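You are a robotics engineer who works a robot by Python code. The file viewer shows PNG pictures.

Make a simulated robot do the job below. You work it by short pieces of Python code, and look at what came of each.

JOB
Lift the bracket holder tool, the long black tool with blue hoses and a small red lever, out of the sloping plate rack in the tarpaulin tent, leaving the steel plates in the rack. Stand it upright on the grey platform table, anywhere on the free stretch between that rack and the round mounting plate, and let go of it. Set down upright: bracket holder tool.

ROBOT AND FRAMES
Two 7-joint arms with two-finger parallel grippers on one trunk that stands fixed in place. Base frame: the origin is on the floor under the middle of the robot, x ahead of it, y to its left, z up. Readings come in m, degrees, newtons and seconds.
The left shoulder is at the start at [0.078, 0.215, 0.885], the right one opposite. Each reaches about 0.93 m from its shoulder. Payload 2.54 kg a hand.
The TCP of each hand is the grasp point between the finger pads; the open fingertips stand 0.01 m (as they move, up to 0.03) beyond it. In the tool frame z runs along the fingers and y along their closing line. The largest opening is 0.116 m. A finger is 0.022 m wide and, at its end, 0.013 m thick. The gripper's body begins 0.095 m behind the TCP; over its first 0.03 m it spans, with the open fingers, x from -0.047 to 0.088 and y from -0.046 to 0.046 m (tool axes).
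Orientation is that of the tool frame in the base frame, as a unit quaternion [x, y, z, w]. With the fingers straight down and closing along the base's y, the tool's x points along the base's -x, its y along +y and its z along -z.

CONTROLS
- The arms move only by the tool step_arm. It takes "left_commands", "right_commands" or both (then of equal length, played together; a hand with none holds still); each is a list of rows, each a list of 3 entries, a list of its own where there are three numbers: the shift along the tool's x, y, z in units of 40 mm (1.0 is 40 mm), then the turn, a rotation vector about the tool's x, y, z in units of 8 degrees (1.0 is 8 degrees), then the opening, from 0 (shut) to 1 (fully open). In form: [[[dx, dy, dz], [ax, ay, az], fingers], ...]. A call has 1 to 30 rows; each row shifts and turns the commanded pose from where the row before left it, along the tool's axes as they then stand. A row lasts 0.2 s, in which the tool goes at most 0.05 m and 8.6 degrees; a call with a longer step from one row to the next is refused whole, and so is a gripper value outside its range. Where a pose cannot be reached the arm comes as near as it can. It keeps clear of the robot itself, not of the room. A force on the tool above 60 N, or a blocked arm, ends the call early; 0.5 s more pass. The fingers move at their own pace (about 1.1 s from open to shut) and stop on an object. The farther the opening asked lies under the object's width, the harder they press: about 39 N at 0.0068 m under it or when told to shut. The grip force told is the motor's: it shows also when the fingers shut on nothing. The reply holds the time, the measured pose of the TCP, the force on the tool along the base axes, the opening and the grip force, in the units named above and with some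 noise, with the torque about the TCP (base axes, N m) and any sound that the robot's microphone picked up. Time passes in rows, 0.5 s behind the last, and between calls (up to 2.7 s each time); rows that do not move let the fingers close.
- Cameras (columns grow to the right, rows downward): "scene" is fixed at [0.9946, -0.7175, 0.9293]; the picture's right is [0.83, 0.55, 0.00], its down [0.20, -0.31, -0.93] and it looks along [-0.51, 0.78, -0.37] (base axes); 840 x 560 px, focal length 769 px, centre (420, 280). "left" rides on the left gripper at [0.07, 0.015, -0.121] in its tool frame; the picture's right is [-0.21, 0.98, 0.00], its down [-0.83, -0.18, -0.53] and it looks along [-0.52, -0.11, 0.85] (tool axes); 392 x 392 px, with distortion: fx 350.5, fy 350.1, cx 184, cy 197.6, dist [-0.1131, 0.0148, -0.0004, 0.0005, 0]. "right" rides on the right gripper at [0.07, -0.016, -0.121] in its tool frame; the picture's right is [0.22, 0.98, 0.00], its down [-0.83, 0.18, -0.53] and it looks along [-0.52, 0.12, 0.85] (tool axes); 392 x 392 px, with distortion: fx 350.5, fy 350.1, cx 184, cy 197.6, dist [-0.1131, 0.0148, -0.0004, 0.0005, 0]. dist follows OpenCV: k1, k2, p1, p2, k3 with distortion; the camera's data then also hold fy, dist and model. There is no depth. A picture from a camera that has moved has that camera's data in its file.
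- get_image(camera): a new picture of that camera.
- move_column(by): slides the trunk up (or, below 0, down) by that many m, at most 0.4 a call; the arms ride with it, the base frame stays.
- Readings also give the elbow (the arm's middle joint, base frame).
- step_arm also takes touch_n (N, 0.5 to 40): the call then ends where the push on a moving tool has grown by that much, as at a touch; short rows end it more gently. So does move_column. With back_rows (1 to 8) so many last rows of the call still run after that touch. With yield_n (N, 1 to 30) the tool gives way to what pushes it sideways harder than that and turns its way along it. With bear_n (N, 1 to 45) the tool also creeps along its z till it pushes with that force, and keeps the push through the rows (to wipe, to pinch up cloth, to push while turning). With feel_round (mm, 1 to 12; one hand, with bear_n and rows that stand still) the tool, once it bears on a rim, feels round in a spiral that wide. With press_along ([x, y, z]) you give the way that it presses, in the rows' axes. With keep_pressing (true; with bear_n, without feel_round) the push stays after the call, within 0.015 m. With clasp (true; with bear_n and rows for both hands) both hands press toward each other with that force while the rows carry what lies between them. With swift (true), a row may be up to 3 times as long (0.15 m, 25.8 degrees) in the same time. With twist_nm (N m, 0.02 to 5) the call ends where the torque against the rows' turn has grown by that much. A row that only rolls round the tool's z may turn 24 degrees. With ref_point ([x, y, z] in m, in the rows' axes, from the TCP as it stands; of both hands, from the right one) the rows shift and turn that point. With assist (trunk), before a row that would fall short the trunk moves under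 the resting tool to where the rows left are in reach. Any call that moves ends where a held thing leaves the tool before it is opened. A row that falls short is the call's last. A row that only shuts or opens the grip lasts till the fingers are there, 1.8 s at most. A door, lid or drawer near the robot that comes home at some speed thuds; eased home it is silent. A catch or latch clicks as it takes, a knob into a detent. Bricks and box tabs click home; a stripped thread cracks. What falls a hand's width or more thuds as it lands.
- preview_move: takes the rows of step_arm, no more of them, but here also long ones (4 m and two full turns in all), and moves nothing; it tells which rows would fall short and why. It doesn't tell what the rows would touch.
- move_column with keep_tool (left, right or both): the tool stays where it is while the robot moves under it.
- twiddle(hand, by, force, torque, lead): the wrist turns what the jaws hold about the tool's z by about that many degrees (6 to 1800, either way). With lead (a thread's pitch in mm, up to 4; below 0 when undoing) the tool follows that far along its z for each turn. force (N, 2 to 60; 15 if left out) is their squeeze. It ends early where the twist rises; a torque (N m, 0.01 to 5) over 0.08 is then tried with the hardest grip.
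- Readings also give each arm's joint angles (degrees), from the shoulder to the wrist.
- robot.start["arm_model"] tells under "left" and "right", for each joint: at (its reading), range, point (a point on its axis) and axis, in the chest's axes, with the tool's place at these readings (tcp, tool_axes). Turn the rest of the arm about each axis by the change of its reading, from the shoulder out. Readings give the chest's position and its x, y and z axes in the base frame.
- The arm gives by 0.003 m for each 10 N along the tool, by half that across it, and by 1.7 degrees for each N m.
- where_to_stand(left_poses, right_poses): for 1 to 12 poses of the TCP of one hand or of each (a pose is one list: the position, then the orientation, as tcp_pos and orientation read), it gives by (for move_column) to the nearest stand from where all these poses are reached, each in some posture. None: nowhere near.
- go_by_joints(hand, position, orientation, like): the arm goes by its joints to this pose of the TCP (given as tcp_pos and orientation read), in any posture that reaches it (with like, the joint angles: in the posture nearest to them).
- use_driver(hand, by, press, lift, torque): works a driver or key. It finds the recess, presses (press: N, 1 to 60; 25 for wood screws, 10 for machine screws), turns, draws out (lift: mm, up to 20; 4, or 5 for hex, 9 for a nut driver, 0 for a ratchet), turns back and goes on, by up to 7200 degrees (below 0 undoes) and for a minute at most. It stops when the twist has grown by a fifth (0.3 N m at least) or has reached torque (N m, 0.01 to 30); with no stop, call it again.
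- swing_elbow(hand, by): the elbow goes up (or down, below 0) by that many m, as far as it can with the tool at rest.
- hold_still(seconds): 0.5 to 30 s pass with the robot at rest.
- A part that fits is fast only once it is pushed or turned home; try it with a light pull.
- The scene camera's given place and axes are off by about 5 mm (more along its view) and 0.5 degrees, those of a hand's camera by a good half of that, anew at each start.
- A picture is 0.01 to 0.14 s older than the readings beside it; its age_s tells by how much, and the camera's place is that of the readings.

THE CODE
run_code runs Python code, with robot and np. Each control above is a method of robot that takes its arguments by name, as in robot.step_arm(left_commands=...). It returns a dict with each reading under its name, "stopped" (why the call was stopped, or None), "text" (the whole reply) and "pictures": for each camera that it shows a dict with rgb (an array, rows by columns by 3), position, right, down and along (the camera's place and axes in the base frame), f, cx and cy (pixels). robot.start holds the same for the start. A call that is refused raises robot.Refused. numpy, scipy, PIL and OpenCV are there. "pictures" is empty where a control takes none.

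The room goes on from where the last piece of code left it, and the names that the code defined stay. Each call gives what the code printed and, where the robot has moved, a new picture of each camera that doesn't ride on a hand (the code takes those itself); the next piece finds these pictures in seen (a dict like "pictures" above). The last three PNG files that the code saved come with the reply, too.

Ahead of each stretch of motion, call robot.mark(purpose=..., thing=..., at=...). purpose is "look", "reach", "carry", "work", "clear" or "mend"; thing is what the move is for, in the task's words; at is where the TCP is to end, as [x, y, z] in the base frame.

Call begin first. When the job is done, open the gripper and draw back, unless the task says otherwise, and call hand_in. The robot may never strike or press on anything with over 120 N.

Request:
begin()

```text
The code runs in /workdir/runs/start0.
time: 0.0
left_tcp_pos: [0.5502, 0.14, 0.7777]
left_orientation: [0.0, 1.0, 0.0, 0.0]
left_wrist_force: [0.2, 0.2, -0.1]
left_wrist_torque: [0.04, 0.02, -0.03]
left_grip_width: 0.1161
left_grip_force: 0.1
left_joint angles: [96.6, 37.4, -78.4, 95.3, -83.1, 105.0, -120.6]
left_elbow: [0.3676, 0.4153, 0.9231]
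right_tcp_pos: [0.4867, -0.3349, 0.7721]
right_orientation: [0.001, 1.0, 0.001, 0.0]
right_wrist_force: [-0.4, -0.7, -1.5]
right_wrist_torque: [0.02, 0.02, 0.02]
right_grip_width: 0.1163
right_grip_force: 0.0
right_joint angles: [77.7, 64.3, -54.1, 107.1, -87.8, 115.2, -138.4]
right_elbow: [0.2437, -0.5241, 0.8596]
trunk travel left (down, up): [-0.122, 0.167]
chest position: [0.0475, 0.0001, 0.8851]
chest axes: [[1.0, -0.0002, 0.0], [0.0002, 1.0, 0.0], [0.0, 0.0, 1.0]]
at 0 s; pictures: scene
```

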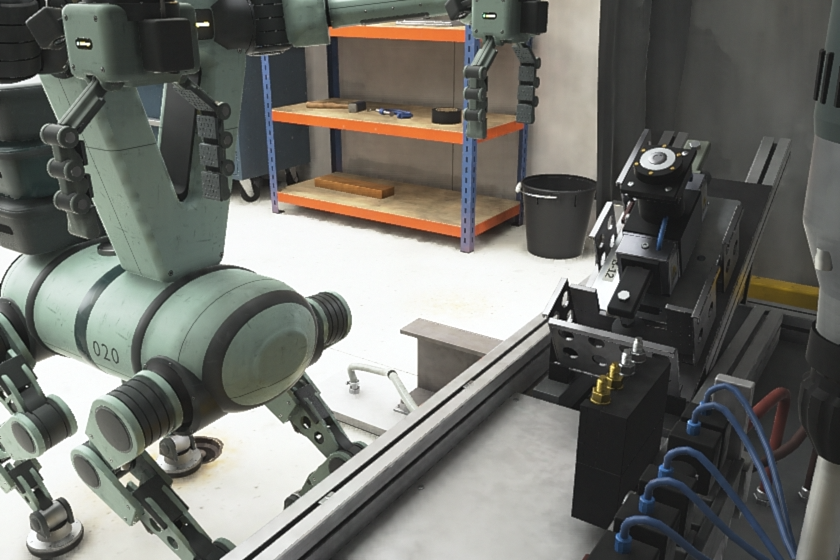

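```python
from PIL import Image
import cv2, json
print(robot.start.keys())
print(robot.start['arm_model'])
def grab(cam,name=None,scale=2):
    r=robot.get_image(camera=cam)
    p=r['pictures'][cam]
    im=Image.fromarray(np.asarray(p['rgb']).astype(np.uint8))
    im=im.resize((im.width*scale,im.height*scale),Image.LANCZOS)
    im.save((name or cam)+'.png')
    print({k:v for k,v in p.items() if k!='rgb'})
    return p
S0=grab('scene');L0=grab('left');R0=grab('right')
```

```text
dict_keys(['stopped', 'text', 'time', 'left_tcp_pos', 'left_orientation', 'left_wrist_force', 'left_wrist_torque', 'left_grip_width', 'left_grip_force', 'left_joint angles', 'left_elbow', 'right_tcp_pos', 'right_orientation', 'right_wrist_force', 'right_wrist_torque', 'right_grip_width', 'right_grip_force', 'right_joint angles', 'right_elbow', 'trunk travel left (down, up)', 'chest position', 'chest axes', 'pictures', 'arm_model'])
{'left': {'at': [96.64, 37.38, -78.45, 95.28, -83.1, 104.96, -120.6], 'range': [[-66.0, 170.0], [-23.0, 147.0], [-147.0, 147.0], [2.0, 144.0], [-164.0, 164.0], [-115.0, 115.0], [-172.0, 172.0]], 'point': [[0.03, 0.1506, 0.0], [0.03, 0.215, 0.0], [0.1129, 0.2787, 0.0096], [0.3176, 0.4119, 0.0375], [0.388, 0.3322, 0.0679], [0.5019, 0.14, 0.1276], [0.5019, 0.14, 0.0726]], 'axis': [[0.0, -1.0, 0.0], [-0.1156, 0.0, 0.9933], [-0.7893, -0.6071, -0.0919], [0.234, -0.1591, -0.9591], [-0.4926, 0.8311, -0.2581], [0.8602, 0.5099, 0.0001], [0.0, -0.0001, 1.0]], 'slides': [False, False, False, False, False, False, False], 'tcp': [0.5019, 0.14, -0.1074], 'tool_axes': [[-1.0, -0.001, 0.0], [-0.001, 1.0, 0.0001], [0.0, 0.0001, -1.0]]}, 'right': {'at': [77.69, 64.35, -54.14, 107.13, -87.8, 115.16, -138.35], 'range': [[-66.0, 170.0], [-23.0, 147.0], [-147.0, 147.0], [2.0, 144.0], [-164.0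, 164.0], [-115.0, 115.0], [-172.0, 172.0]], 'point': [[0.03, -0.1506, 0.0], [0.03, -0.215, 0.0], [0.0744, -0.3097, -0.0097], [0.1948, -0.5235, -0.024], [0.2815, -0.4733, 0.023], [0.438, -0.3344, 0.1213], [0.438, -0.3344, 0.0663]], 'axis': [[0.0, -1.0, 0.0], [-0.2131, 0.0, -0.977], [0.423, -0.9014, -0.0923], [-0.3432, -0.2536, 0.9044], [0.6769, 0.6008, 0.4253], [-0.6639, 0.7478, 0.0002], [0.0, 0.0002, -1.0]], 'slides': [False, False, False, False, False, False, False], 'tcp': [0.438, -0.3343, -0.1137], 'tool_axes': [[-1.0, 0.0009, 0.0], [0.0009, 1.0, 0.0002], [0.0, 0.0002, -1.0]]}}
{'position': array([ 0.9946, -0.7175,  0.9293]), 'right': array([0.8343, 0.5513, 0.    ]), 'down': array([ 0.2023, -0.3061, -0.9303]), 'along': array([-0.5128,  0.7761, -0.3669]), 'f': 769.3, 'cx': 420.0, 'cy': 280.0, 'age_s': 0.102}
{'position': array([0.4798, 0.1548, 0.8994]), 'right': array([0.2143, 0.9768, 0.0017]), 'down': array([ 0.8257, -0.182 ,  0.534 ]), 'along': array([ 0.5219, -0.113 , -0.8455]), 'f': 350.5, 'cx': 184.0, 'cy': 197.6, 'fy': 350.1, 'dist': array([-0.1131,  0.0148, -0.0004,  0.0005,  0.    ]), 'model': 'radial', 'age_s': 0.083}
{'position': array([ 0.415 , -0.3499,  0.893 ]), 'right': array([-2.132e-01,  9.770e-01,  8.000e-04]), 'down': array([0.8261, 0.1798, 0.5342]), 'along': array([ 0.5218,  0.1146, -0.8453]), 'f': 350.5, 'cx': 184.0, 'cy': 197.6, 'fy': 350.1, 'dist': array([-0.1131,  0.0148, -0.0004,  0.0005,  0.    ]), 'model': 'radial', 'age_s': 0.102}
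at 0 s; pictures: scene.png, left.png, right.png
```

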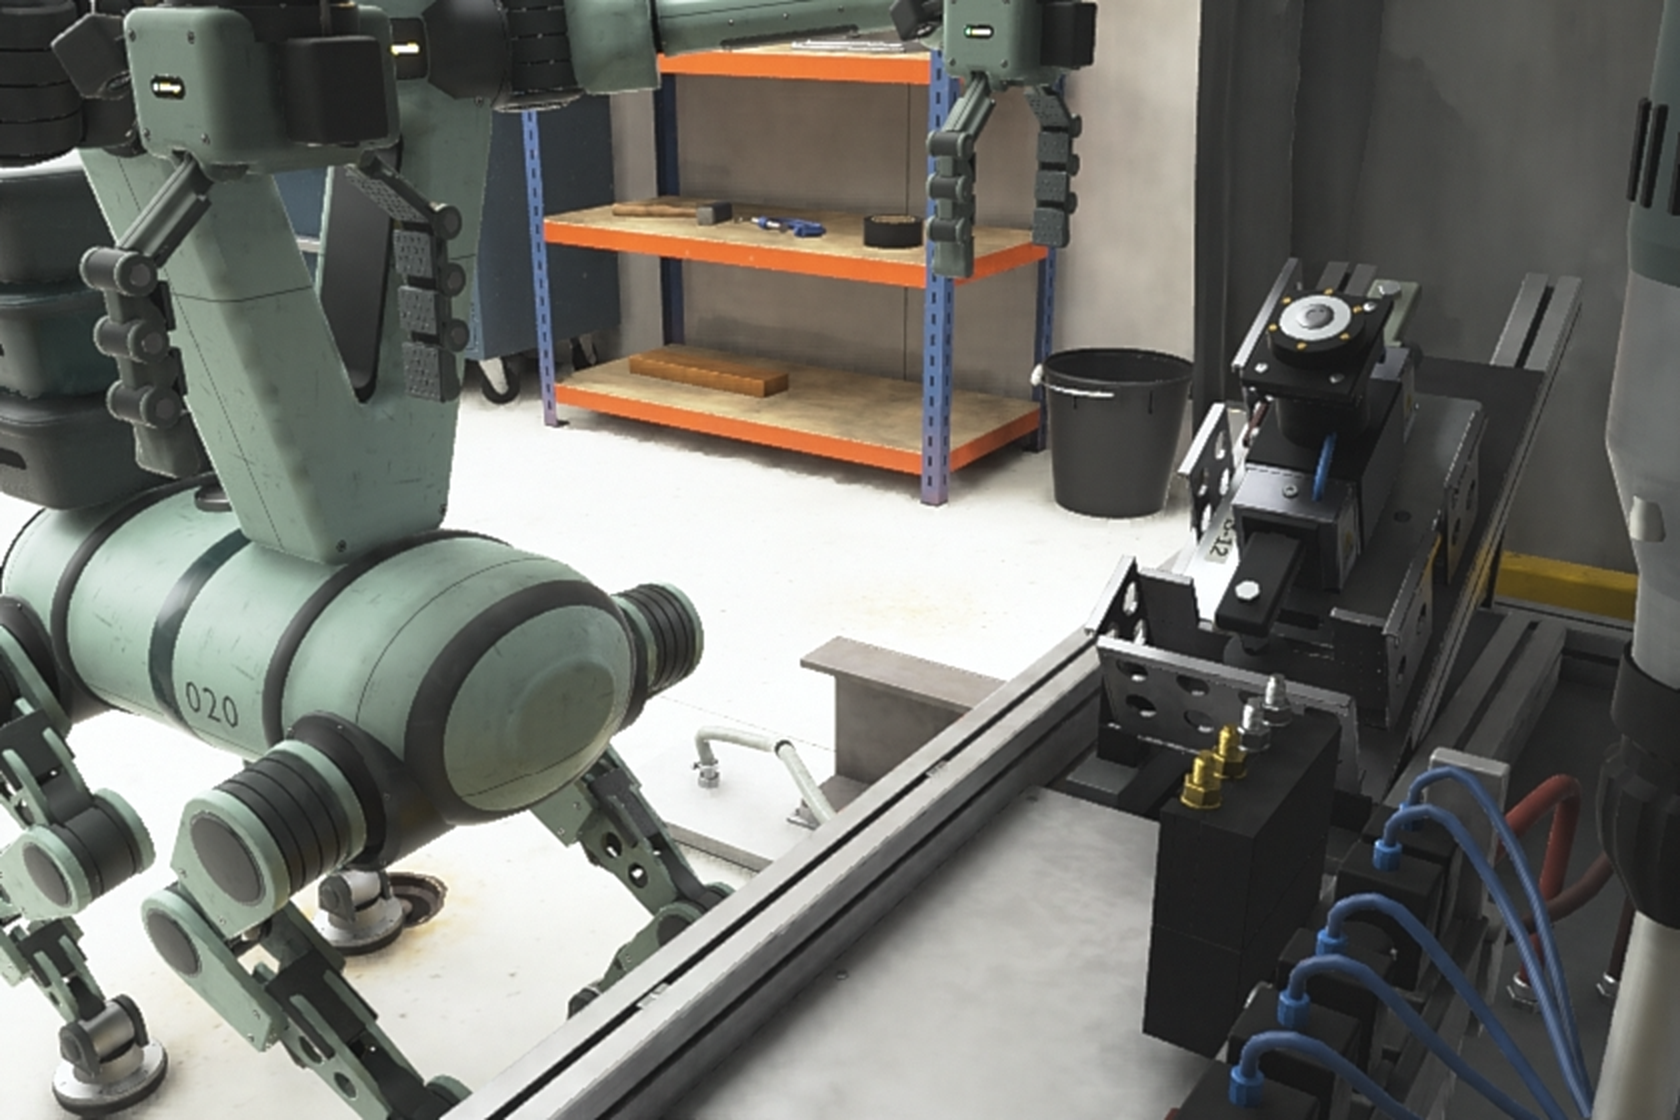

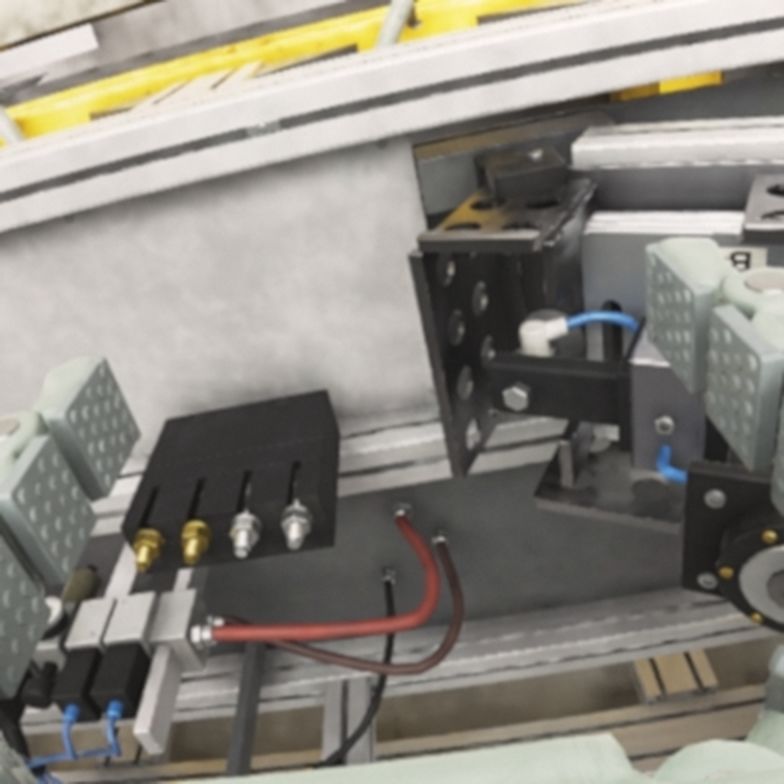

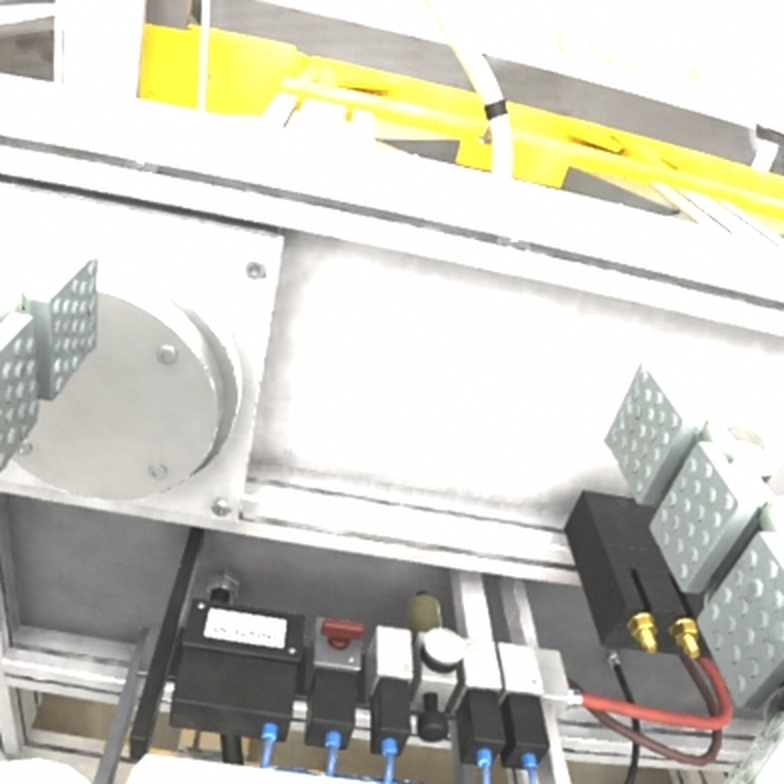

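```python
def crop(p,box,name,scale=4,gamma=0.6,grid=None):
    a=np.asarray(p['rgb']).astype(float)/255
    a=(a**gamma*255).astype(np.uint8)
    im=Image.fromarray(a).crop(box)
    im=im.resize((im.width*scale,im.height*scale),Image.BICUBIC)
    if grid:
        from PIL import ImageDraw
        d=ImageDraw.Draw(im)
        for x in range((box[0]//grid+1)*grid,box[2],grid):
            X=(x-box[0]+0.5)*scale
            d.line([(X,0),(X,8)],fill=(255,255,0)); d.text((X+2,8),str(x),fill=(255,0,0))
        for y in range((box[1]//grid+1)*grid,box[3],grid):
            Y=(y-box[1]+0.5)*scale
            d.line([(0,Y),(8,Y)],fill=(255,255,0)); d.text((10,Y-4),str(y),fill=(255,0,0))
    im.save(name+'.png')
crop(S0,(530,110,810,410),'a',4,0.55,20)
crop(L0,(190,40,392,340),'b',4,0.7,20)
```

```text
at 0 s; pictures: a.png, b.png
```

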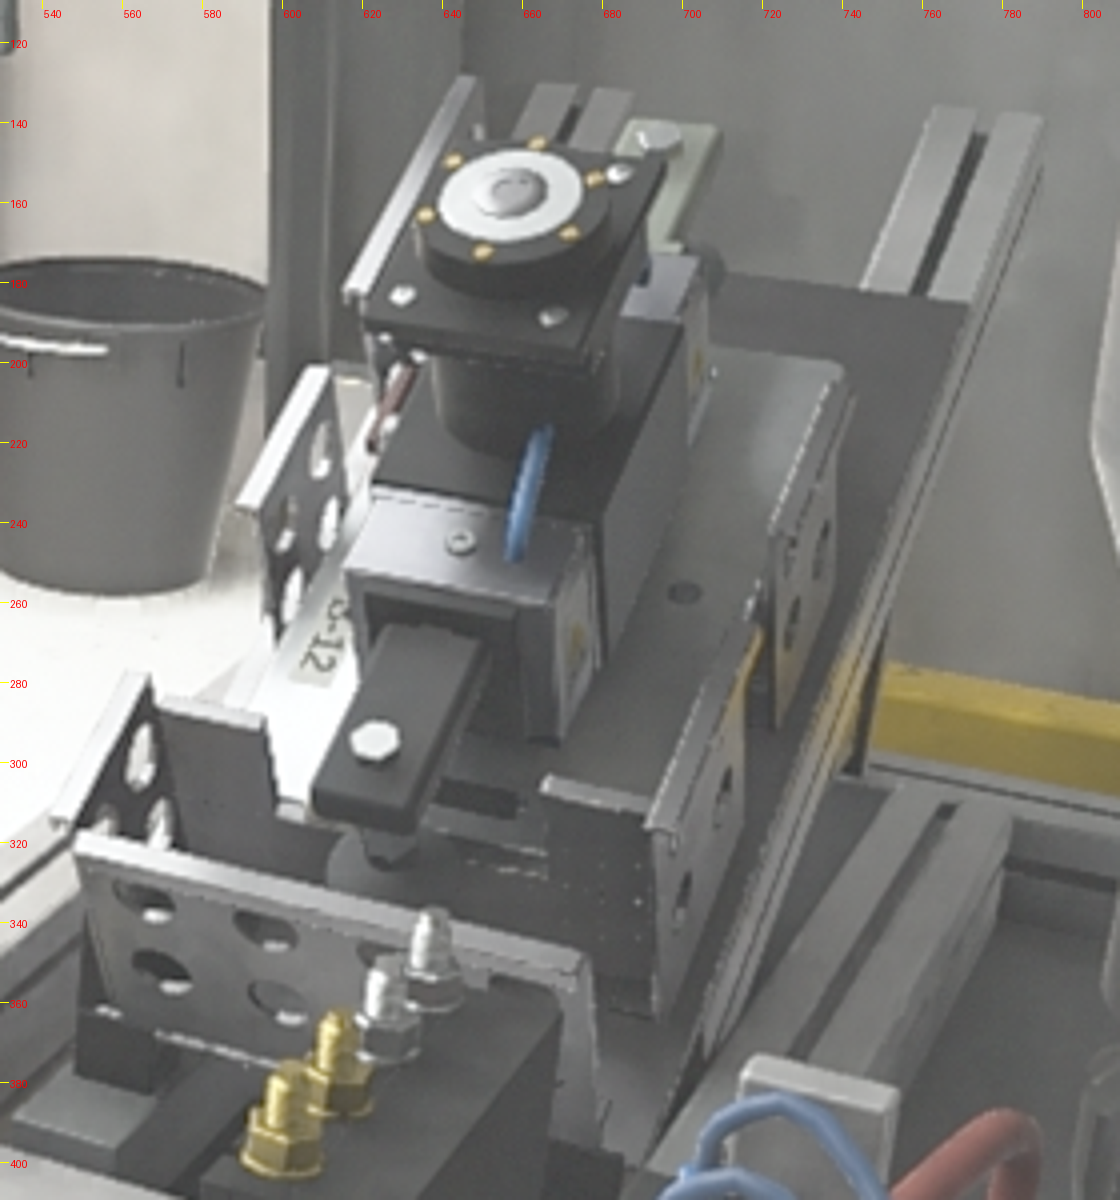

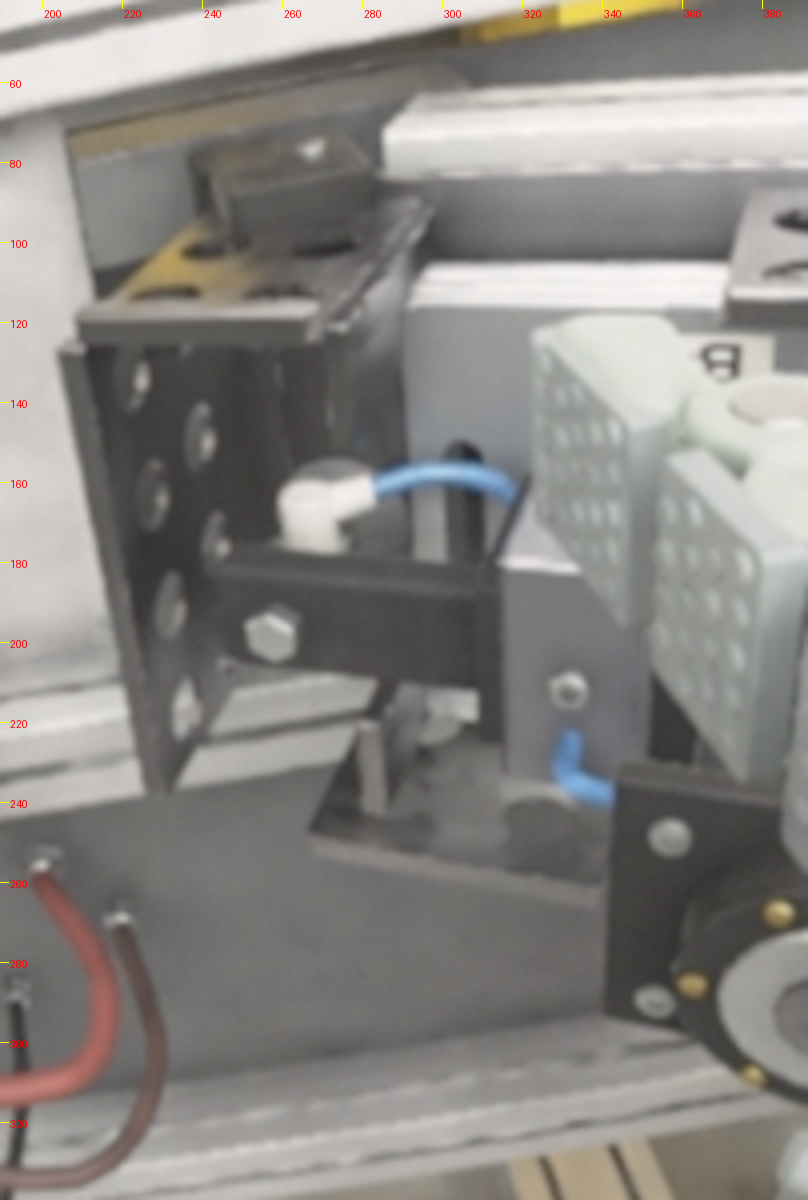

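```python
from scipy.spatial.transform import Rotation as Rot
np.set_printoptions(precision=4,suppress=True)
def ray(p,uv):
    if 'dist' in p:
        K=np.array([[p['f'],0,p['cx']],[0,p['fy'],p['cy']],[0,0,1]])
        n=cv2.undistortPoints(np.array([[uv]],float),K,np.array(p['dist'],float))[0,0]
    else:
        n=np.array([(uv[0]-p['cx'])/p['f'],(uv[1]-p['cy'])/p['f']])
    d=n[0]*np.array(p['right'])+n[1]*np.array(p['down'])+np.array(p['along'])
    return np.array(p['position']),d/np.linalg.norm(d)
def proj(p,X):
    X=np.atleast_2d(X)-np.array(p['position'])
    c=np.stack([X@p['right'],X@p['down'],X@p['along']],1)
    x=c[:,0]/c[:,2];y=c[:,1]/c[:,2]
    if 'dist' in p:
        k1,k2,p1,p2,k3=p['dist'];r2=x*x+y*y
        s=1+k1*r2+k2*r2*r2
        x,y=x*s+2*p1*x*y+p2*(r2+2*x*x),y*s+p1*(r2+2*y*y)+2*p2*x*y
    return np.stack([p['f']*x+p['cx'],p.get('fy',p['f'])*y+p['cy']],1)
def tri(*obs):
    A=np.zeros((3,3));b=np.zeros(3);rs=[]
    for p,uv in obs:
        o,d=ray(p,uv);M=np.eye(3)-np.outer(d,d);A+=M;b+=M@o;rs.append((o,M))
    X=np.linalg.solve(A,b)
    return X,[round(float(np.linalg.norm(M@(X-o))),4) for o,M in rs]
def onplane(p,uv,P0,n=(0,0,1)):
    o,d=ray(p,uv);n=np.array(n,float)
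    if np.isscalar(P0):P0=np.array([0,0,P0])
    return o+d*((P0-o)@n)/(d@n)
sa=lambda x,y:(x/4+530-.5,y/4+110-.5)
lb=lambda x,y:(x/4+190-.5,y/4+40-.5)
h=lambda x,y:(x/2-.5,y/2-.5)
for n,s,l in [('hex',sa(375,740),lb(271,635)),('screw',sa(459,541),lb(568,689)),('fb1',sa(402,295),lb(669,836)),('fb2',sa(553,316),lb(655,1001)),
 ('flcorner1',sa(362,318),lb(620,765)),('flcorner2',sa(583,349),lb(605,1015)),
 ('pinA',sa(426,214),lb(779,912)),('pinB',sa(483,251),lb(692,985)),('pinC',sa(569,233),lb(753,1076)),
 ('endwall1',sa(76,848),lb(60,352)),('endwall2',sa(580,970),lb(148,795)),
 ('side1a',sa(55,822),lb(78,325)),('side1b',sa(140,675),lb(320,330)),
 ('blockc1',sa(346,570),lb(503,570)),('blockc2',sa(555,605),lb(508,772)),
 ('stud4',sa(432,915),h(296,542)),('stud1',sa(287,1070),h(144,567)),]:
    print(n,*tri((S0,s),(L0,l)))
print('stud1 R',*tri((S0,sa(287,1070)),(R0,h(650,648))),*tri((L0,h(144,567)),(R0,h(650,648))))
print('box corner',*tri((S0,h(1144,1030)),(R0,h(584,492)),(L0,h(167,420))))
print('rail mark',*tri((S0,h(655,995)),(R0,h(513,243))))
print('rail mark2',*tri((S0,h(938,768)),(L0,h(262,128))))
```

```text
hex [0.7112 0.191  0.5504] [0.0033, 0.0033]
screw [0.7111 0.2609 0.5992] [0.0045, 0.0045]
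fb1 [0.6865 0.2517 0.6828] [0.0054, 0.0054]
fb2 [0.7355 0.2515 0.6834] [0.0056, 0.0056]
flcorner1 [0.6752 0.2455 0.6736] [0.0039, 0.0039]
flcorner2 [0.7477 0.2439 0.6757] [0.005, 0.005]
pinA [0.6875 0.2635 0.7076] [0.0053, 0.0053]
pinB [0.7111 0.2508 0.7012] [0.0055, 0.0055]
pinC [0.7342 0.2627 0.7083] [0.0059, 0.0059]
endwall1 [0.6293 0.1459 0.5076] [0.0021, 0.0021]
endwall2 [0.7953 0.1456 0.5107] [0.0036, 0.0036]
side1a [0.6195 0.1522 0.5125] [0.0031, 0.0031]
side1b [0.6211 0.2143 0.5456] [0.004, 0.004]
blockc1 [0.6785 0.2479 0.5863] [0.0049, 0.0049]
blockc2 [0.7474 0.2491 0.5869] [0.0037, 0.0037]
stud4 [0.7797 0.0392 0.5677] [0.0034, 0.0034]
stud1 [ 0.7802 -0.0675  0.5689] [0.0036, 0.0036]
stud1 R [ 0.7781 -0.0642  0.5706] [0.0055, 0.0055] [ 0.7782 -0.0622  0.5759] [0.0003, 0.0003]
box corner [ 0.7662 -0.081   0.4131] [0.0055, 0.006, 0.0012]
rail mark [ 0.5544 -0.22    0.4311] [0.0036, 0.0036]
rail mark2 [0.5536 0.0677 0.4276] [0.0006, 0.0006]
at 0 s; pictures: none, as the robot has not moved
```

```python
for z in (0.405,0.415):
  print('z',z)
  for n,p,uv in [('tab far-left corner',L0,h(412,146)),('tab rack edge',L0,h(438,410)),('near edge L',L0,h(0,236)),('box bl',L0,h(167,420)),('box br',L0,h(328,392)),
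               ('R plate c1',R0,h(283,234)),('R plate c2',R0,h(245,478)),('R far edge',R0,h(560,530)),('R near edge',R0,h(780,338)),('R box',R0,h(584,492)),
               ('S corner',S0,h(1030,787)),('S edge',S0,h(1157,822)),('S box',S0,h(1144,1030))]:
    print(n,onplane(p,uv,z))
def Rtilt(deg):
    # fingers down, tilted about base x
    return Rot.from_euler('x',deg,degrees=True)*Rot.from_quat([0,1,0,0])
print(Rtilt(28).as_matrix())
up=np.array([0,-np.sin(np.radians(28)),np.cos(np.radians(28))])
top=np.array([0.711,0.275,0.716])
pre=top+0.07*up; g=top-0.03*up
poses=[list(pre)+list(Rtilt(28).as_quat()),list(g)+list(Rtilt(28).as_quat()),[0.69,0.15,0.80]+list(Rtilt(10).as_quat()),[0.665,-0.09,0.58]+list(Rtilt(0).as_quat()),[0.665,-0.09,0.72]+list(Rtilt(0).as_quat())]
for p in poses:
    print(robot.where_to_stand(left_poses=[[float(x) for x in p]])['text'])
print(robot.where_to_stand(left_poses=[[float(x) for x in p] for p in poses])['text'])
def rows_between(p0,R0_,p1,R1_,grip,n=None,vmax=0.035,wmax=6.0,ease=True):
    p0=np.array(p0,float);p1=np.array(p1,float)
    rv=(R0_.inv()*R1_).as_rotvec()
    if n is None:
        n=int(np.ceil(max(np.linalg.norm(p1-p0)/vmax,np.degrees(np.linalg.norm(rv))/wmax,1)*(1.5 if ease else 1)))
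    s=np.linspace(0,1,n+1)
    if ease: s=3*s**2-2*s**3
    P=[p0+(p1-p0)*t for t in s];Rs=[R0_*Rot.from_rotvec(rv*t) for t in s]
    return rows_from(P,Rs,grip)
def rows_from(P,Rs,grip):
    rows=[]
    for i in range(len(P)-1):
        d=Rs[i].inv().apply(P[i+1]-P[i])/0.04
        a=np.degrees((Rs[i].inv()*Rs[i+1]).as_rotvec())/8
        rows.append([[float(x) for x in d],[float(x) for x in a],float(grip if np.isscalar(grip) else grip[i])])
    return rows
st=robot.start
rows=rows_between(st['left_tcp_pos'],Rot.from_quat(st['left_orientation']),pre,Rtilt(28),1.0)
print(len(rows));print(robot.preview_move(left_commands=rows)['text'])
```

```text
z 0.405
tab far-left corner [0.592  0.1613 0.405 ]
tab rack edge [0.811  0.1427 0.405 ]
near edge L [ 0.5855 -0.1524  0.405 ]
box bl [ 0.7712 -0.0863  0.405 ]
box br [0.7736 0.0563 0.405 ]
R plate c1 [ 0.5937 -0.3741  0.405 ]
R plate c2 [ 0.8245 -0.3736  0.405 ]
R far edge [ 0.8248 -0.0743  0.405 ]
R near edge [0.5904 0.0311 0.405 ]
R box [ 0.7758 -0.0695  0.405 ]
S corner [0.5983 0.1143 0.405 ]
S edge [0.6877 0.1192 0.405 ]
S box [ 0.7634 -0.0796  0.405 ]
z 0.415
tab far-left corner [0.5897 0.1612 0.415 ]
tab rack edge [0.8043 0.143  0.415 ]
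near edge L [ 0.5833 -0.1462  0.415 ]
box bl [ 0.7654 -0.0814  0.415 ]
box br [0.7677 0.0583 0.415 ]
R plate c1 [ 0.5901 -0.3737  0.415 ]
R plate c2 [ 0.8161 -0.3731  0.415 ]
R far edge [ 0.8164 -0.0799  0.415 ]
R near edge [0.5868 0.0233 0.415 ]
R box [ 0.7684 -0.0753  0.415 ]
S corner [0.6059 0.0984 0.415 ]
S edge [0.6936 0.1033 0.415 ]
S box [ 0.7678 -0.0918  0.415 ]
[[-1.      0.      0.    ]
 [ 0.      0.8829  0.4695]
 [ 0.      0.4695 -0.8829]]
by: 0.1
by: 0.0
by: 0.1
by: None
by: None
by: None
9
every row is in reach
at 0 s; pictures: scene
```

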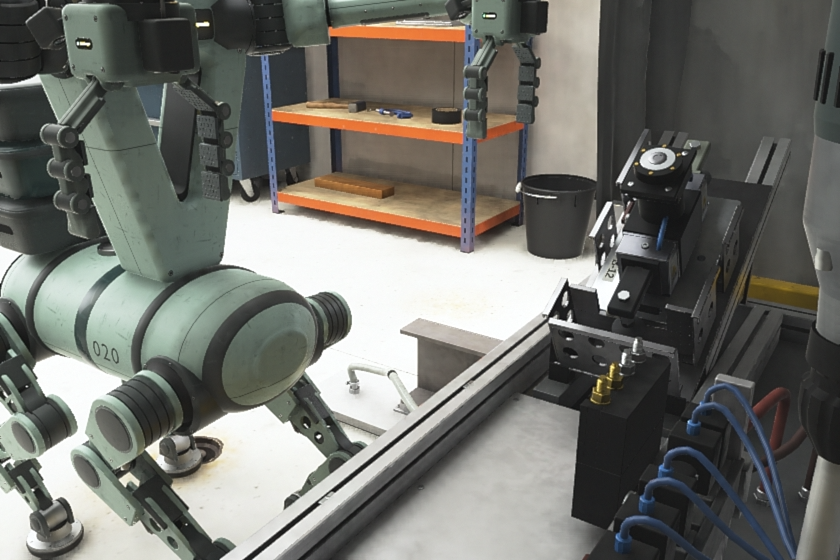

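```python
from scipy.optimize import least_squares
AM=robot.start['arm_model']
def fk(hand,q,chest=np.array([0.0475,0.0001,0.8851])):
    m=AM[hand];R=np.eye(3);t=np.zeros(3);pts=[]
    for i in range(7):
        a=np.array(m['axis'][i]);a=a/np.linalg.norm(a);p=np.array(m['point'][i])
        pts.append(R@p+t+chest)
        Ri=Rot.from_rotvec(a*np.radians(q[i]-m['at'][i])).as_matrix()
        t=R@(p-Ri@p)+t;R=R@Ri
    return R@np.array(m['tcp'])+t+chest, R@np.array(m['tool_axes']).T, pts
def ik(hand,p,Rr,q0,dz=0):
    rg=np.array(AM[hand]['range']);ch=np.array([0.0475,0.0001,0.8851+dz])
    q0=np.clip(q0,rg[:,0]+1.1,rg[:,1]-1.1)
    def f(q):
        P,R,_=fk(hand,q,ch)
        return np.r_[(P-p)*1000,np.degrees((Rot.from_matrix(R)*Rr.inv()).as_rotvec())*3,(q-q0)*0.003]
    s=least_squares(f,q0,bounds=(rg[:,0]+1,rg[:,1]-1))
    return s.x,np.linalg.norm(s.fun[:3]),np.linalg.norm(s.fun[3:6])/3
def Rg(slope,pitch,yaw=0):
    return Rot.from_euler('z',yaw,degrees=True)*Rot.from_euler('x',slope,degrees=True)*Rot.from_euler('y',-pitch,degrees=True)*Rot.from_quat([0,1,0,0])
q0=np.array(st['left_joint angles'])
for pitch in (0,15,25,35,45,60,80):
    print('pitch',pitch,Rg(0,pitch).apply([0,0,1]))
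    for n,p,s in [('pre',g-0.1*Rg(28,pitch).apply([0,0,1]),28),('g',g,28),('lift',g+0.1*up,28),('over',np.array([0.67,-0.12,0.72]),0),('place',np.array([0.67,-0.12,0.59]),0),('place2',np.array([0.67,-0.07,0.59]),0)]:
        q,e1,e2=ik('left',p,Rg(s,pitch),q0)
        print('  ',n,q.round(0),round(e1,1),round(e2,1),fk('left',q)[2][3])
```

```text
pitch 0 [ 0.  0. -1.]
   pre [ 102.   16.  -98.   48. -103.  108. -153.] 0.0 0.0 [0.4123 0.2926 0.9545]
   g [  95.   23.  -99.   53. -106.  101. -152.] 0.0 0.0 [0.407  0.3317 0.9121]
   lift [ 102.   16.  -98.   48. -103.  108. -153.] 0.0 0.0 [0.4123 0.2926 0.9545]
   over [  96.  -18.  -85.   23.  -90.   96. -139.] 0.0 0.0 [0.4022 0.0874 0.9192]
   place [  84.  -18.  -89.   24.  -94.   86. -138.] 0.0 0.0 [0.4034 0.0903 0.8515]
   place2 [  84.   -5.  -89.   41.  -95.   86. -133.] 0.0 0.0 [0.4221 0.1625 0.8483]
pitch 15 [ 0.2588  0.     -0.9659]
   pre [ 103.   30.  -95.   79. -110.  102. -140.] 0.0 0.0 [0.3819 0.3754 0.9523]
   g [  96.   33.  -99.   74. -115.   92. -142.] 0.0 0.0 [0.3805 0.3894 0.9122]
   lift [ 103.   27.  -96.   71. -110.  100. -144.] 0.0 0.0 [0.3911 0.3554 0.9548]
   over [  95.   -5.  -88.   55. -100.   87. -120.] 0.0 0.0 [0.4227 0.1636 0.9183]
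   place [  84.   -5.  -93.   54. -107.   77. -118.] 0.0 0.0 [0.4223 0.163  0.8491]
   place2 [  84.    3.  -92.   64. -108.   78. -117.] 0.0 0.0 [0.4259 0.2156 0.8466]
pitch 25 [ 0.4226  0.     -0.9063]
   pre [ 102.   38.  -94.   94. -117.   98. -134.] 0.0 0.0 [0.36   0.4147 0.9417]
   g [  95.   39.  -98.   85. -123.   87. -138.] 0.0 0.0 [0.3619 0.419  0.9059]
   lift [ 102.   33.  -96.   83. -117.   95. -139.] 0.0 0.0 [0.3761 0.3875 0.9486]
   over [  95.   -1.  -89.   67. -109.   83. -111.] 0.0 0.0 [0.4256 0.1877 0.9158]
   place [  84.   -2.  -95.   66. -118.   75. -108.] 0.0 0.0 [0.4244 0.1848 0.8445]
   place2 [  83.    7.  -94.   74. -119.   75. -108.] 0.0 0.0 [0.4247 0.2354 0.8409]
pitch 35 [ 0.5736  0.     -0.8192]
   pre [  99.   45.  -94.  106. -127.   94. -130.] 0.0 0.0 [0.3365 0.4479 0.9255]
   g [  93.   44.  -98.   94. -132.   81. -133.] 0.0 0.0 [0.3427 0.4441 0.8952]
   lift [ 101.   38.  -95.   92. -125.   89. -135.] 0.0 0.0 [0.3605 0.4152 0.938 ]
   over [  94.    1.  -91.   76. -120.   82. -103.] 0.0 0.0 [0.427  0.203  0.9094]
   place [  82.    0.  -97.   74. -131.   74.  -98.] 0.0 0.0 [0.424  0.1977 0.8351]
   place2 [  81.    9.  -95.   82. -133.   75.  -99.] 0.0 0.0 [0.4222 0.2478 0.83  ]
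pitch 45 [ 0.7071  0.     -0.7071]
   pre [  95.   51.  -94.  116. -138.   89. -126.] 0.0 0.0 [0.3103 0.4765 0.905 ]
   g [  90.   49.  -97.  101. -144.   76. -129.] 0.0 0.0 [0.3228 0.4655 0.881 ]
   lift [  98.   43.  -95.  101. -135.   84. -132.] 0.0 0.0 [0.3442 0.4394 0.9232]
   over [  92.    3.  -93.   83. -132.   82.  -95.] 0.0 0.0 [0.4278 0.2118 0.899 ]
   place [  80.    1.  -99.   79. -144.   75.  -90.] 0.0 0.0 [0.4223 0.204  0.8227]
   place2 [  79.   10.  -97.   87. -146.   75.  -91.] 0.0 0.0 [0.419  0.2544 0.8164]
pitch 60 [ 0.866  0.    -0.5  ]
   pre [  86.   61.  -95.  126. -161.   80. -121.] 0.0 0.0 [0.2646 0.5112 0.8714]
   g [  85.   55.  -99.  108. -163.   66. -120.] 0.0 0.0 [0.294  0.49   0.8631]
   lift [  93.   50.  -94.  110. -152.   75. -126.] 0.0 0.0 [0.3182 0.4698 0.8951]
   over [  90.    3.  -97.   90. -151.   84.  -85.] 0.0 0.0 [0.428  0.2156 0.881 ]
   place [  78.    1. -105.   83. -163.   78.  -78.] 0.0 0.0 [0.4188 0.2026 0.806 ]
   place2 [  80.    9. -107.   91. -163.   77.  -76.] 0.0 0.0 [0.4201 0.2486 0.8187]
pitch 80 [ 0.9848  0.     -0.1736]
   pre [   4.   46.   -5.  127. -163.   49. -171.] 11.1 12.2 [0.1161 0.4649 0.6422]
   g [  23.   44.  -20.  108. -163.   42. -171.] 9.1 11.8 [0.1929 0.455  0.657 ]
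   lift [ 127.   36. -146.  113. -163.   61.  -84.] 6.5 8.0 [0.3164 0.4136 1.0475]
   over [  98.   -3. -118.   92. -163.   86.  -61.] 0.0 0.0 [0.4242 0.1793 0.9227]
   place [  90.  -14. -137.   80. -163.   82.  -45.] 0.0 0.0 [0.4145 0.1196 0.8718]
   place2 [  95.  -10. -142.   88. -163.   82.  -38.] 0.0 0.0 [0.42   0.1414 0.8972]
at 0 s; pictures: none, as the robot has not moved
```

```python
Rgr=Rg(28,25)
pre1=g-0.14*Rgr.apply([0,0,1])
rows=rows_between(st['left_tcp_pos'],Rot.from_quat(st['left_orientation']),pre1,Rgr,1.0)
pv=robot.preview_move(left_commands=rows)['text'];print(len(rows),pv,pre1)
def show(r):
    for k in ('stopped','time','left_tcp_pos','left_orientation','left_wrist_force','left_wrist_torque','left_grip_width','left_grip_force','left_joint angles','chest position'):
        print(k,r.get(k))
    for k in r:
        if k not in st and k!='pictures': print('*',k,r[k])
if 'every row' in pv:
    robot.mark(purpose='reach',thing='bracket holder tool',at=[float(x) for x in g])
    r=robot.step_arm(left_commands=rows);show(r)
    cmdP,cmdR=pre1,Rgr
    L1=grab('left',scale=3)
```

```text
10 every row is in reach [0.6518 0.2295 0.8015]
stopped None
time 2.5
left_tcp_pos [0.6506, 0.2287, 0.8011]
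left_orientation [0.053, 0.948, 0.236, 0.208]
left_wrist_force [0.8, 0.2, -0.1]
left_wrist_torque [0.01, 0.01, -0.01]
left_grip_width 0.1161
left_grip_force 0.2
left_joint angles [108.6, 36.5, -98.3, 95.4, -111.0, 99.2, -131.8]
chest position [0.0475, 0.0001, 0.8853]
* left joints allow a turn about the tool's z of [40.0, -310.0]
{'position': array([0.5369, 0.2056, 0.8807]), 'right': array([0.197 , 0.8195, 0.5382]), 'down': array([ 0.5245, -0.5519,  0.6482]), 'along': array([ 0.8282,  0.1546, -0.5385]), 'f': 350.5, 'cx': 184.0, 'cy': 197.6, 'fy': 350.1, 'dist': array([-0.1131,  0.0148, -0.0004,  0.0005,  0.    ]), 'model': 'radial', 'age_s': 0.093}
at 2 s; pictures: scene, left.png
```

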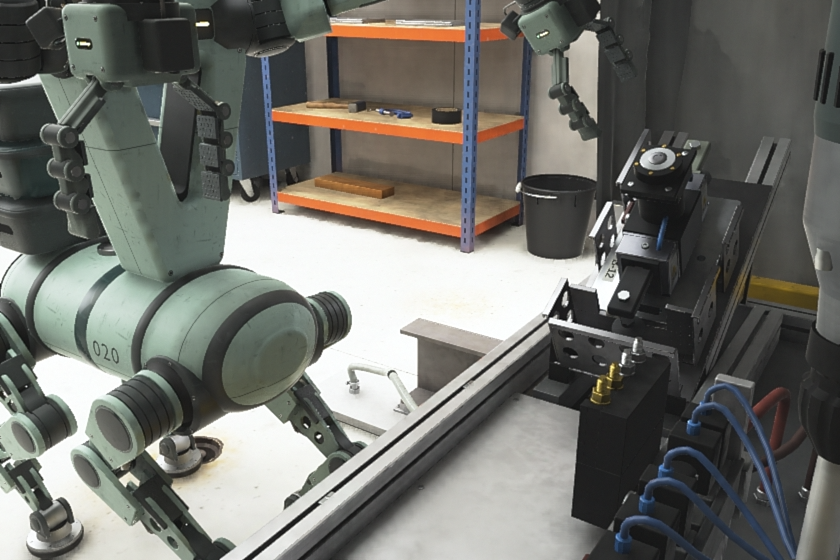

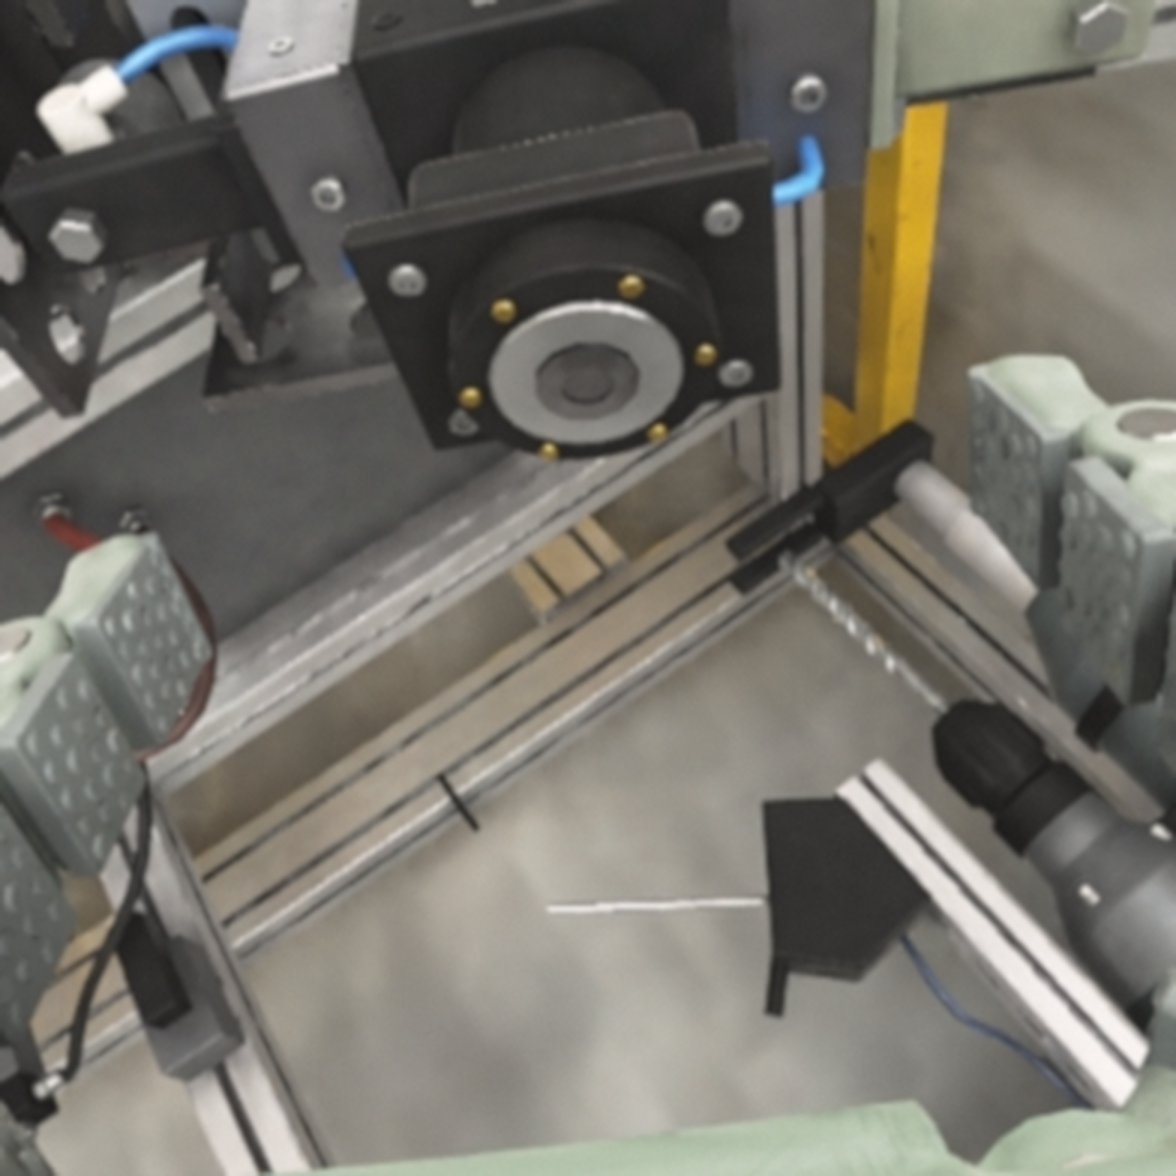

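```python
S1=seen['scene']
t3=lambda x,y:(x/3-.5,y/3-.5)
feat={
'hex':dict(S=sa(375,740),L0=lb(271,635),L1=t3(77,238)),
'screw':dict(S=sa(459,541),L0=lb(568,689),L1=t3(327,194)),
'screw2':dict(L1=t3(808,93)),
'hex2':dict(S=sa(657,134),L1=t3(1101,27)),
'fb1':dict(S=sa(402,295),L0=lb(669,836),L1=t3(407,281)),
'fb2':dict(S=sa(553,316),L0=lb(655,1001),L1=t3(463,421)),
'fb3':dict(S=sa(620,173),L1=t3(735,374)),
'c1':dict(S=sa(362,316),L0=lb(620,780),L1=t3(346,249)),
'c2':dict(S=sa(583,349),L0=lb(605,1015),L1=t3(435,449)),
'c3':dict(S=sa(667,157),L1=t3(779,389)),
'pinA':dict(S=sa(426,214),L0=lb(779,912),L1=t3(503,310)),
'pinB':dict(S=sa(483,251),L0=lb(692,985),L1=t3(470,398)),
'pinC':dict(S=sa(569,233),L0=lb(753,1076),L1=t3(549,452)),
'pinD':dict(S=sa(595,179),L1=t3(657,432)),
'pinE':dict(S=sa(537,143),L1=t3(706,354)),
'pinF':dict(S=sa(453,160),L1=t3(631,286)),
'blockc1':dict(S=sa(346,570),L0=lb(503,570),L1=t3(226,98)),
'endwall1':dict(S=sa(76,848),L0=lb(60,352)),
'endwall2':dict(S=sa(580,970),L0=lb(148,795),L1=t3(63,415)),
'side1a':dict(S=sa(55,822),L0=lb(78,325)),
'stud4':dict(S=sa(432,915),L0=h(296,542)),
'stud1':dict(S=sa(287,1070),L0=h(144,567),R0=h(650,648)),
'stud2':dict(S=sa(340,1017),L0=h(193,558),R0=h(694,654)),
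'box':dict(S=h(1144,1030),R0=h(584,492),L0=h(167,420)),
'rm1':dict(S=h(655,995),R0=h(513,243)),
'rm2':dict(S=h(938,768),L0=h(262,128)),
'redhose':dict(L0=h(402,511),L1=t3(51,507)),
'brownhose':dict(L0=h(441,538),L1=t3(133,520),R0=h(615,658)),
}
cams={'S':S0,'L0':L0,'L1':L1,'R0':R0}
def adj(p,x):
    B=np.array([p['right'],p['down'],p['along']]).T
    B2=B@Rot.from_rotvec(x[3:6]).as_matrix()
    q=dict(p);q['position']=np.array(p['position'])+B@x[:3];q['right'],q['down'],q['along']=B2.T
    return q
def bundle():
    names=[n for n in feat if len(feat[n])>1]
    X0=np.array([tri(*[(cams[c],uv) for c,uv in feat[n].items()])[0] for n in names])
    sig=np.r_[[.004,.004,.007],[np.radians(.4)]*3,[.002,.002,.003],[np.radians(.25)]*3,[.002,.002,.003],[np.radians(.25)]*3]
    def cc(x): return {c:adj(cams[c],x[{'S':0,'L':6,'R':12}[c[0]]:][:6]) for c in cams}
    def f(x):
        C=cc(x);X=x[18:].reshape(-1,3);e=[x[:18]/sig]
        for i,n in enumerate(names):
            for c,uv in feat[n].items(): e.append((proj(C[c],X[i])[0]-uv)/0.7)
        return np.concatenate(e)
    s=least_squares(f,np.r_[np.zeros(18),X0.ravel()],loss='soft_l1',x_scale=0.001)
    C=cc(s.x);X=dict(zip(names,s.x[18:].reshape(-1,3)))
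    print(s.x[:18].reshape(3,6))
    for n in names: print(n,X[n],[np.linalg.norm(proj(C[c],X[n])[0]-uv).round(1).item() for c,uv in feat[n].items()])
    return C,X,s.x[:18]
C,X,cx=bundle()
pins=np.array([X['pin'+k] for k in 'ABCDEF']);pc=pins.mean(0)
nrm=np.linalg.svd(pins-pc)[2][2];nrm*=np.sign(nrm[2]);print(pc,nrm,np.degrees(np.arctan2(-nrm[1],nrm[2])))
d=X['hex2']-X['hex'];print(d,np.degrees(np.arctan2(d[2],d[1])))
d=X['c3']-X['c2'];print(d,np.linalg.norm(d),np.degrees(np.arctan2(d[2],d[1])))
```

```text
[[ 0.0023 -0.0017 -0.0077  0.0109  0.0004 -0.0012]
 [-0.0005 -0.0002 -0.0023 -0.      0.0093  0.0022]
 [ 0.0002  0.0004  0.0003  0.0041  0.0009 -0.002 ]]
hex [0.71   0.1961 0.5602] [0.2, 0.8, 0.4]
screw [0.71   0.2644 0.6095] [0.1, 0.4, 0.2]
hex2 [0.7089 0.4625 0.7153] [0.2, 0.1]
fb1 [0.6857 0.2549 0.6928] [0.3, 0.2, 0.4]
fb2 [0.7349 0.2552 0.6925] [0.1, 0.4, 0.3]
fb3 [0.7346 0.3168 0.7285] [0.4, 0.3]
c1 [0.6752 0.2468 0.6856] [0.2, 0.6, 0.4]
c2 [0.747  0.2474 0.6844] [0.7, 0.1, 0.4]
c3 [0.7459 0.3281 0.7324] [0.3, 0.2]
pinA [0.6864 0.2661 0.717 ] [0.6, 0.0, 0.3]
pinB [0.7104 0.2541 0.7104] [0.1, 0.1, 0.1]
pinC [0.734  0.2662 0.7175] [0.4, 0.1, 0.3]
pinD [0.7338 0.2901 0.7309] [0.5, 0.3]
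pinE [0.7103 0.3023 0.7379] [0.2, 0.1]
pinF [0.6863 0.2901 0.7311] [0.3, 0.2]
blockc1 [0.6768 0.2518 0.5968] [0.2, 0.8, 0.4]
endwall1 [0.6276 0.151  0.5184] [0.4, 0.3]
endwall2 [0.7939 0.1517 0.5186] [0.4, 0.3, 0.6]
side1a [0.618  0.1571 0.5236] [0.4, 0.3]
stud4 [0.7783 0.0457 0.5747] [0.0, 0.0]
stud1 [ 0.7781 -0.0603  0.5741] [0.4, 1.2, 0.6]
stud2 [ 0.7783 -0.0246  0.5739] [0.3, 0.3, 0.3]
box [ 0.7654 -0.0763  0.4151] [0.1, 0.3, 0.2]
rm1 [ 0.5526 -0.2188  0.4378] [0.1, 0.1]
rm2 [0.5525 0.0739 0.4382] [0.1, 0.1]
redhose [0.9327 0.0946 0.3883] [0.3, 0.2]
brownhose [1.0548 0.1182 0.3067] [1.6, 4.8, 13.8]
[0.7102 0.2782 0.7241] [-0.0024 -0.4958  0.8684] 29.72311200600402
[-0.0011  0.2665  0.1551] 30.207145742736692
[-0.0011  0.0807  0.0479] 0.09390353718647718 30.702466839992464
at 2 s; pictures: none, as the robot has not moved
```

```python
del feat['brownhose']['R0']
C,X,cx=bundle()
def over(p,pts,box,name,scale=6,gamma=0.7,lines=None):
    from PIL import ImageDraw
    crop(p,box,name,scale,gamma,10 if scale>5 else 20)
    im=Image.open(name+'.png');d=ImageDraw.Draw(im)
    T=lambda P:(proj(p,P)-np.array(box[:2])+0.5)*scale
    if pts is not None:
        for x,y in T(pts): d.ellipse([x-3,y-3,x+3,y+3],outline=(255,0,0))
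    for l in lines or []:
        d.line([tuple(a) for a in T(np.array(l))],fill=(0,255,0))
    im.save(name+'.png')
tips=np.array([[a,b,0.01] for a in(-.011,.011) for b in (-.058,.058)])
TL0=Rot.from_quat(st['left_orientation']).apply(tips)+st['left_tcp_pos']
TR0=Rot.from_quat(st['right_orientation']).apply(tips)+st['right_tcp_pos']
over(C['L0'],TL0,(0,100,392,300),'a',4)
over(C['S'],np.r_[TL0,TR0],(440,60,560,160),'b',8)
over(C['S'],np.r_[TL0,TR0],(40,140,250,250),'c',6)
```

```text
[[ 0.0037 -0.0025 -0.0066  0.0109 -0.0016 -0.0003]
 [-0.0005  0.0004 -0.0024 -0.0002  0.0058  0.0001]
 [ 0.0002 -0.0002  0.0002  0.001  -0.0005 -0.0008]]
hex [0.7093 0.1944 0.5612] [0.3, 0.7, 0.3]
screw [0.7094 0.2627 0.6102] [0.1, 0.4, 0.2]
hex2 [0.7082 0.4599 0.7156] [0.1, 0.1]
fb1 [0.6852 0.2536 0.6933] [0.3, 0.2, 0.4]
fb2 [0.7342 0.2539 0.693 ] [0.1, 0.3, 0.2]
fb3 [0.734  0.3153 0.7288] [0.4, 0.2]
c1 [0.6748 0.2455 0.6862] [0.1, 0.6, 0.4]
c2 [0.7463 0.246  0.6849] [0.6, 0.1, 0.4]
c3 [0.7452 0.3265 0.7326] [0.3, 0.2]
pinA [0.686  0.2649 0.7175] [0.5, 0.0, 0.2]
pinB [0.7099 0.2528 0.7109] [0.1, 0.1, 0.1]
pinC [0.7334 0.2649 0.7179] [0.4, 0.1, 0.2]
pinD [0.7332 0.2887 0.7313] [0.5, 0.3]
pinE [0.7097 0.3009 0.7382] [0.2, 0.1]
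pinF [0.6858 0.2887 0.7315] [0.3, 0.1]
blockc1 [0.6763 0.2501 0.5977] [0.2, 0.9, 0.4]
endwall1 [0.6273 0.1493 0.5197] [0.4, 0.3]
endwall2 [0.793  0.1499 0.5197] [0.5, 0.4, 0.8]
side1a [0.6178 0.1555 0.5249] [0.4, 0.3]
stud4 [0.7779 0.0444 0.5759] [0.0, 0.0]
stud1 [ 0.7781 -0.0617  0.5756] [0.5, 1.1, 0.5]
stud2 [ 0.7782 -0.0259  0.5753] [0.4, 0.2, 0.4]
box [ 0.7652 -0.0779  0.4173] [0.1, 0.3, 0.1]
rm1 [ 0.5532 -0.2197  0.4399] [0.1, 0.1]
rm2 [0.5524 0.0721 0.4399] [0.2, 0.2]
redhose [0.9282 0.0931 0.3934] [0.2, 0.2]
brownhose [0.952  0.1257 0.4129] [0.2, 0.2]
at 2 s; pictures: a.png, b.png, c.png
```

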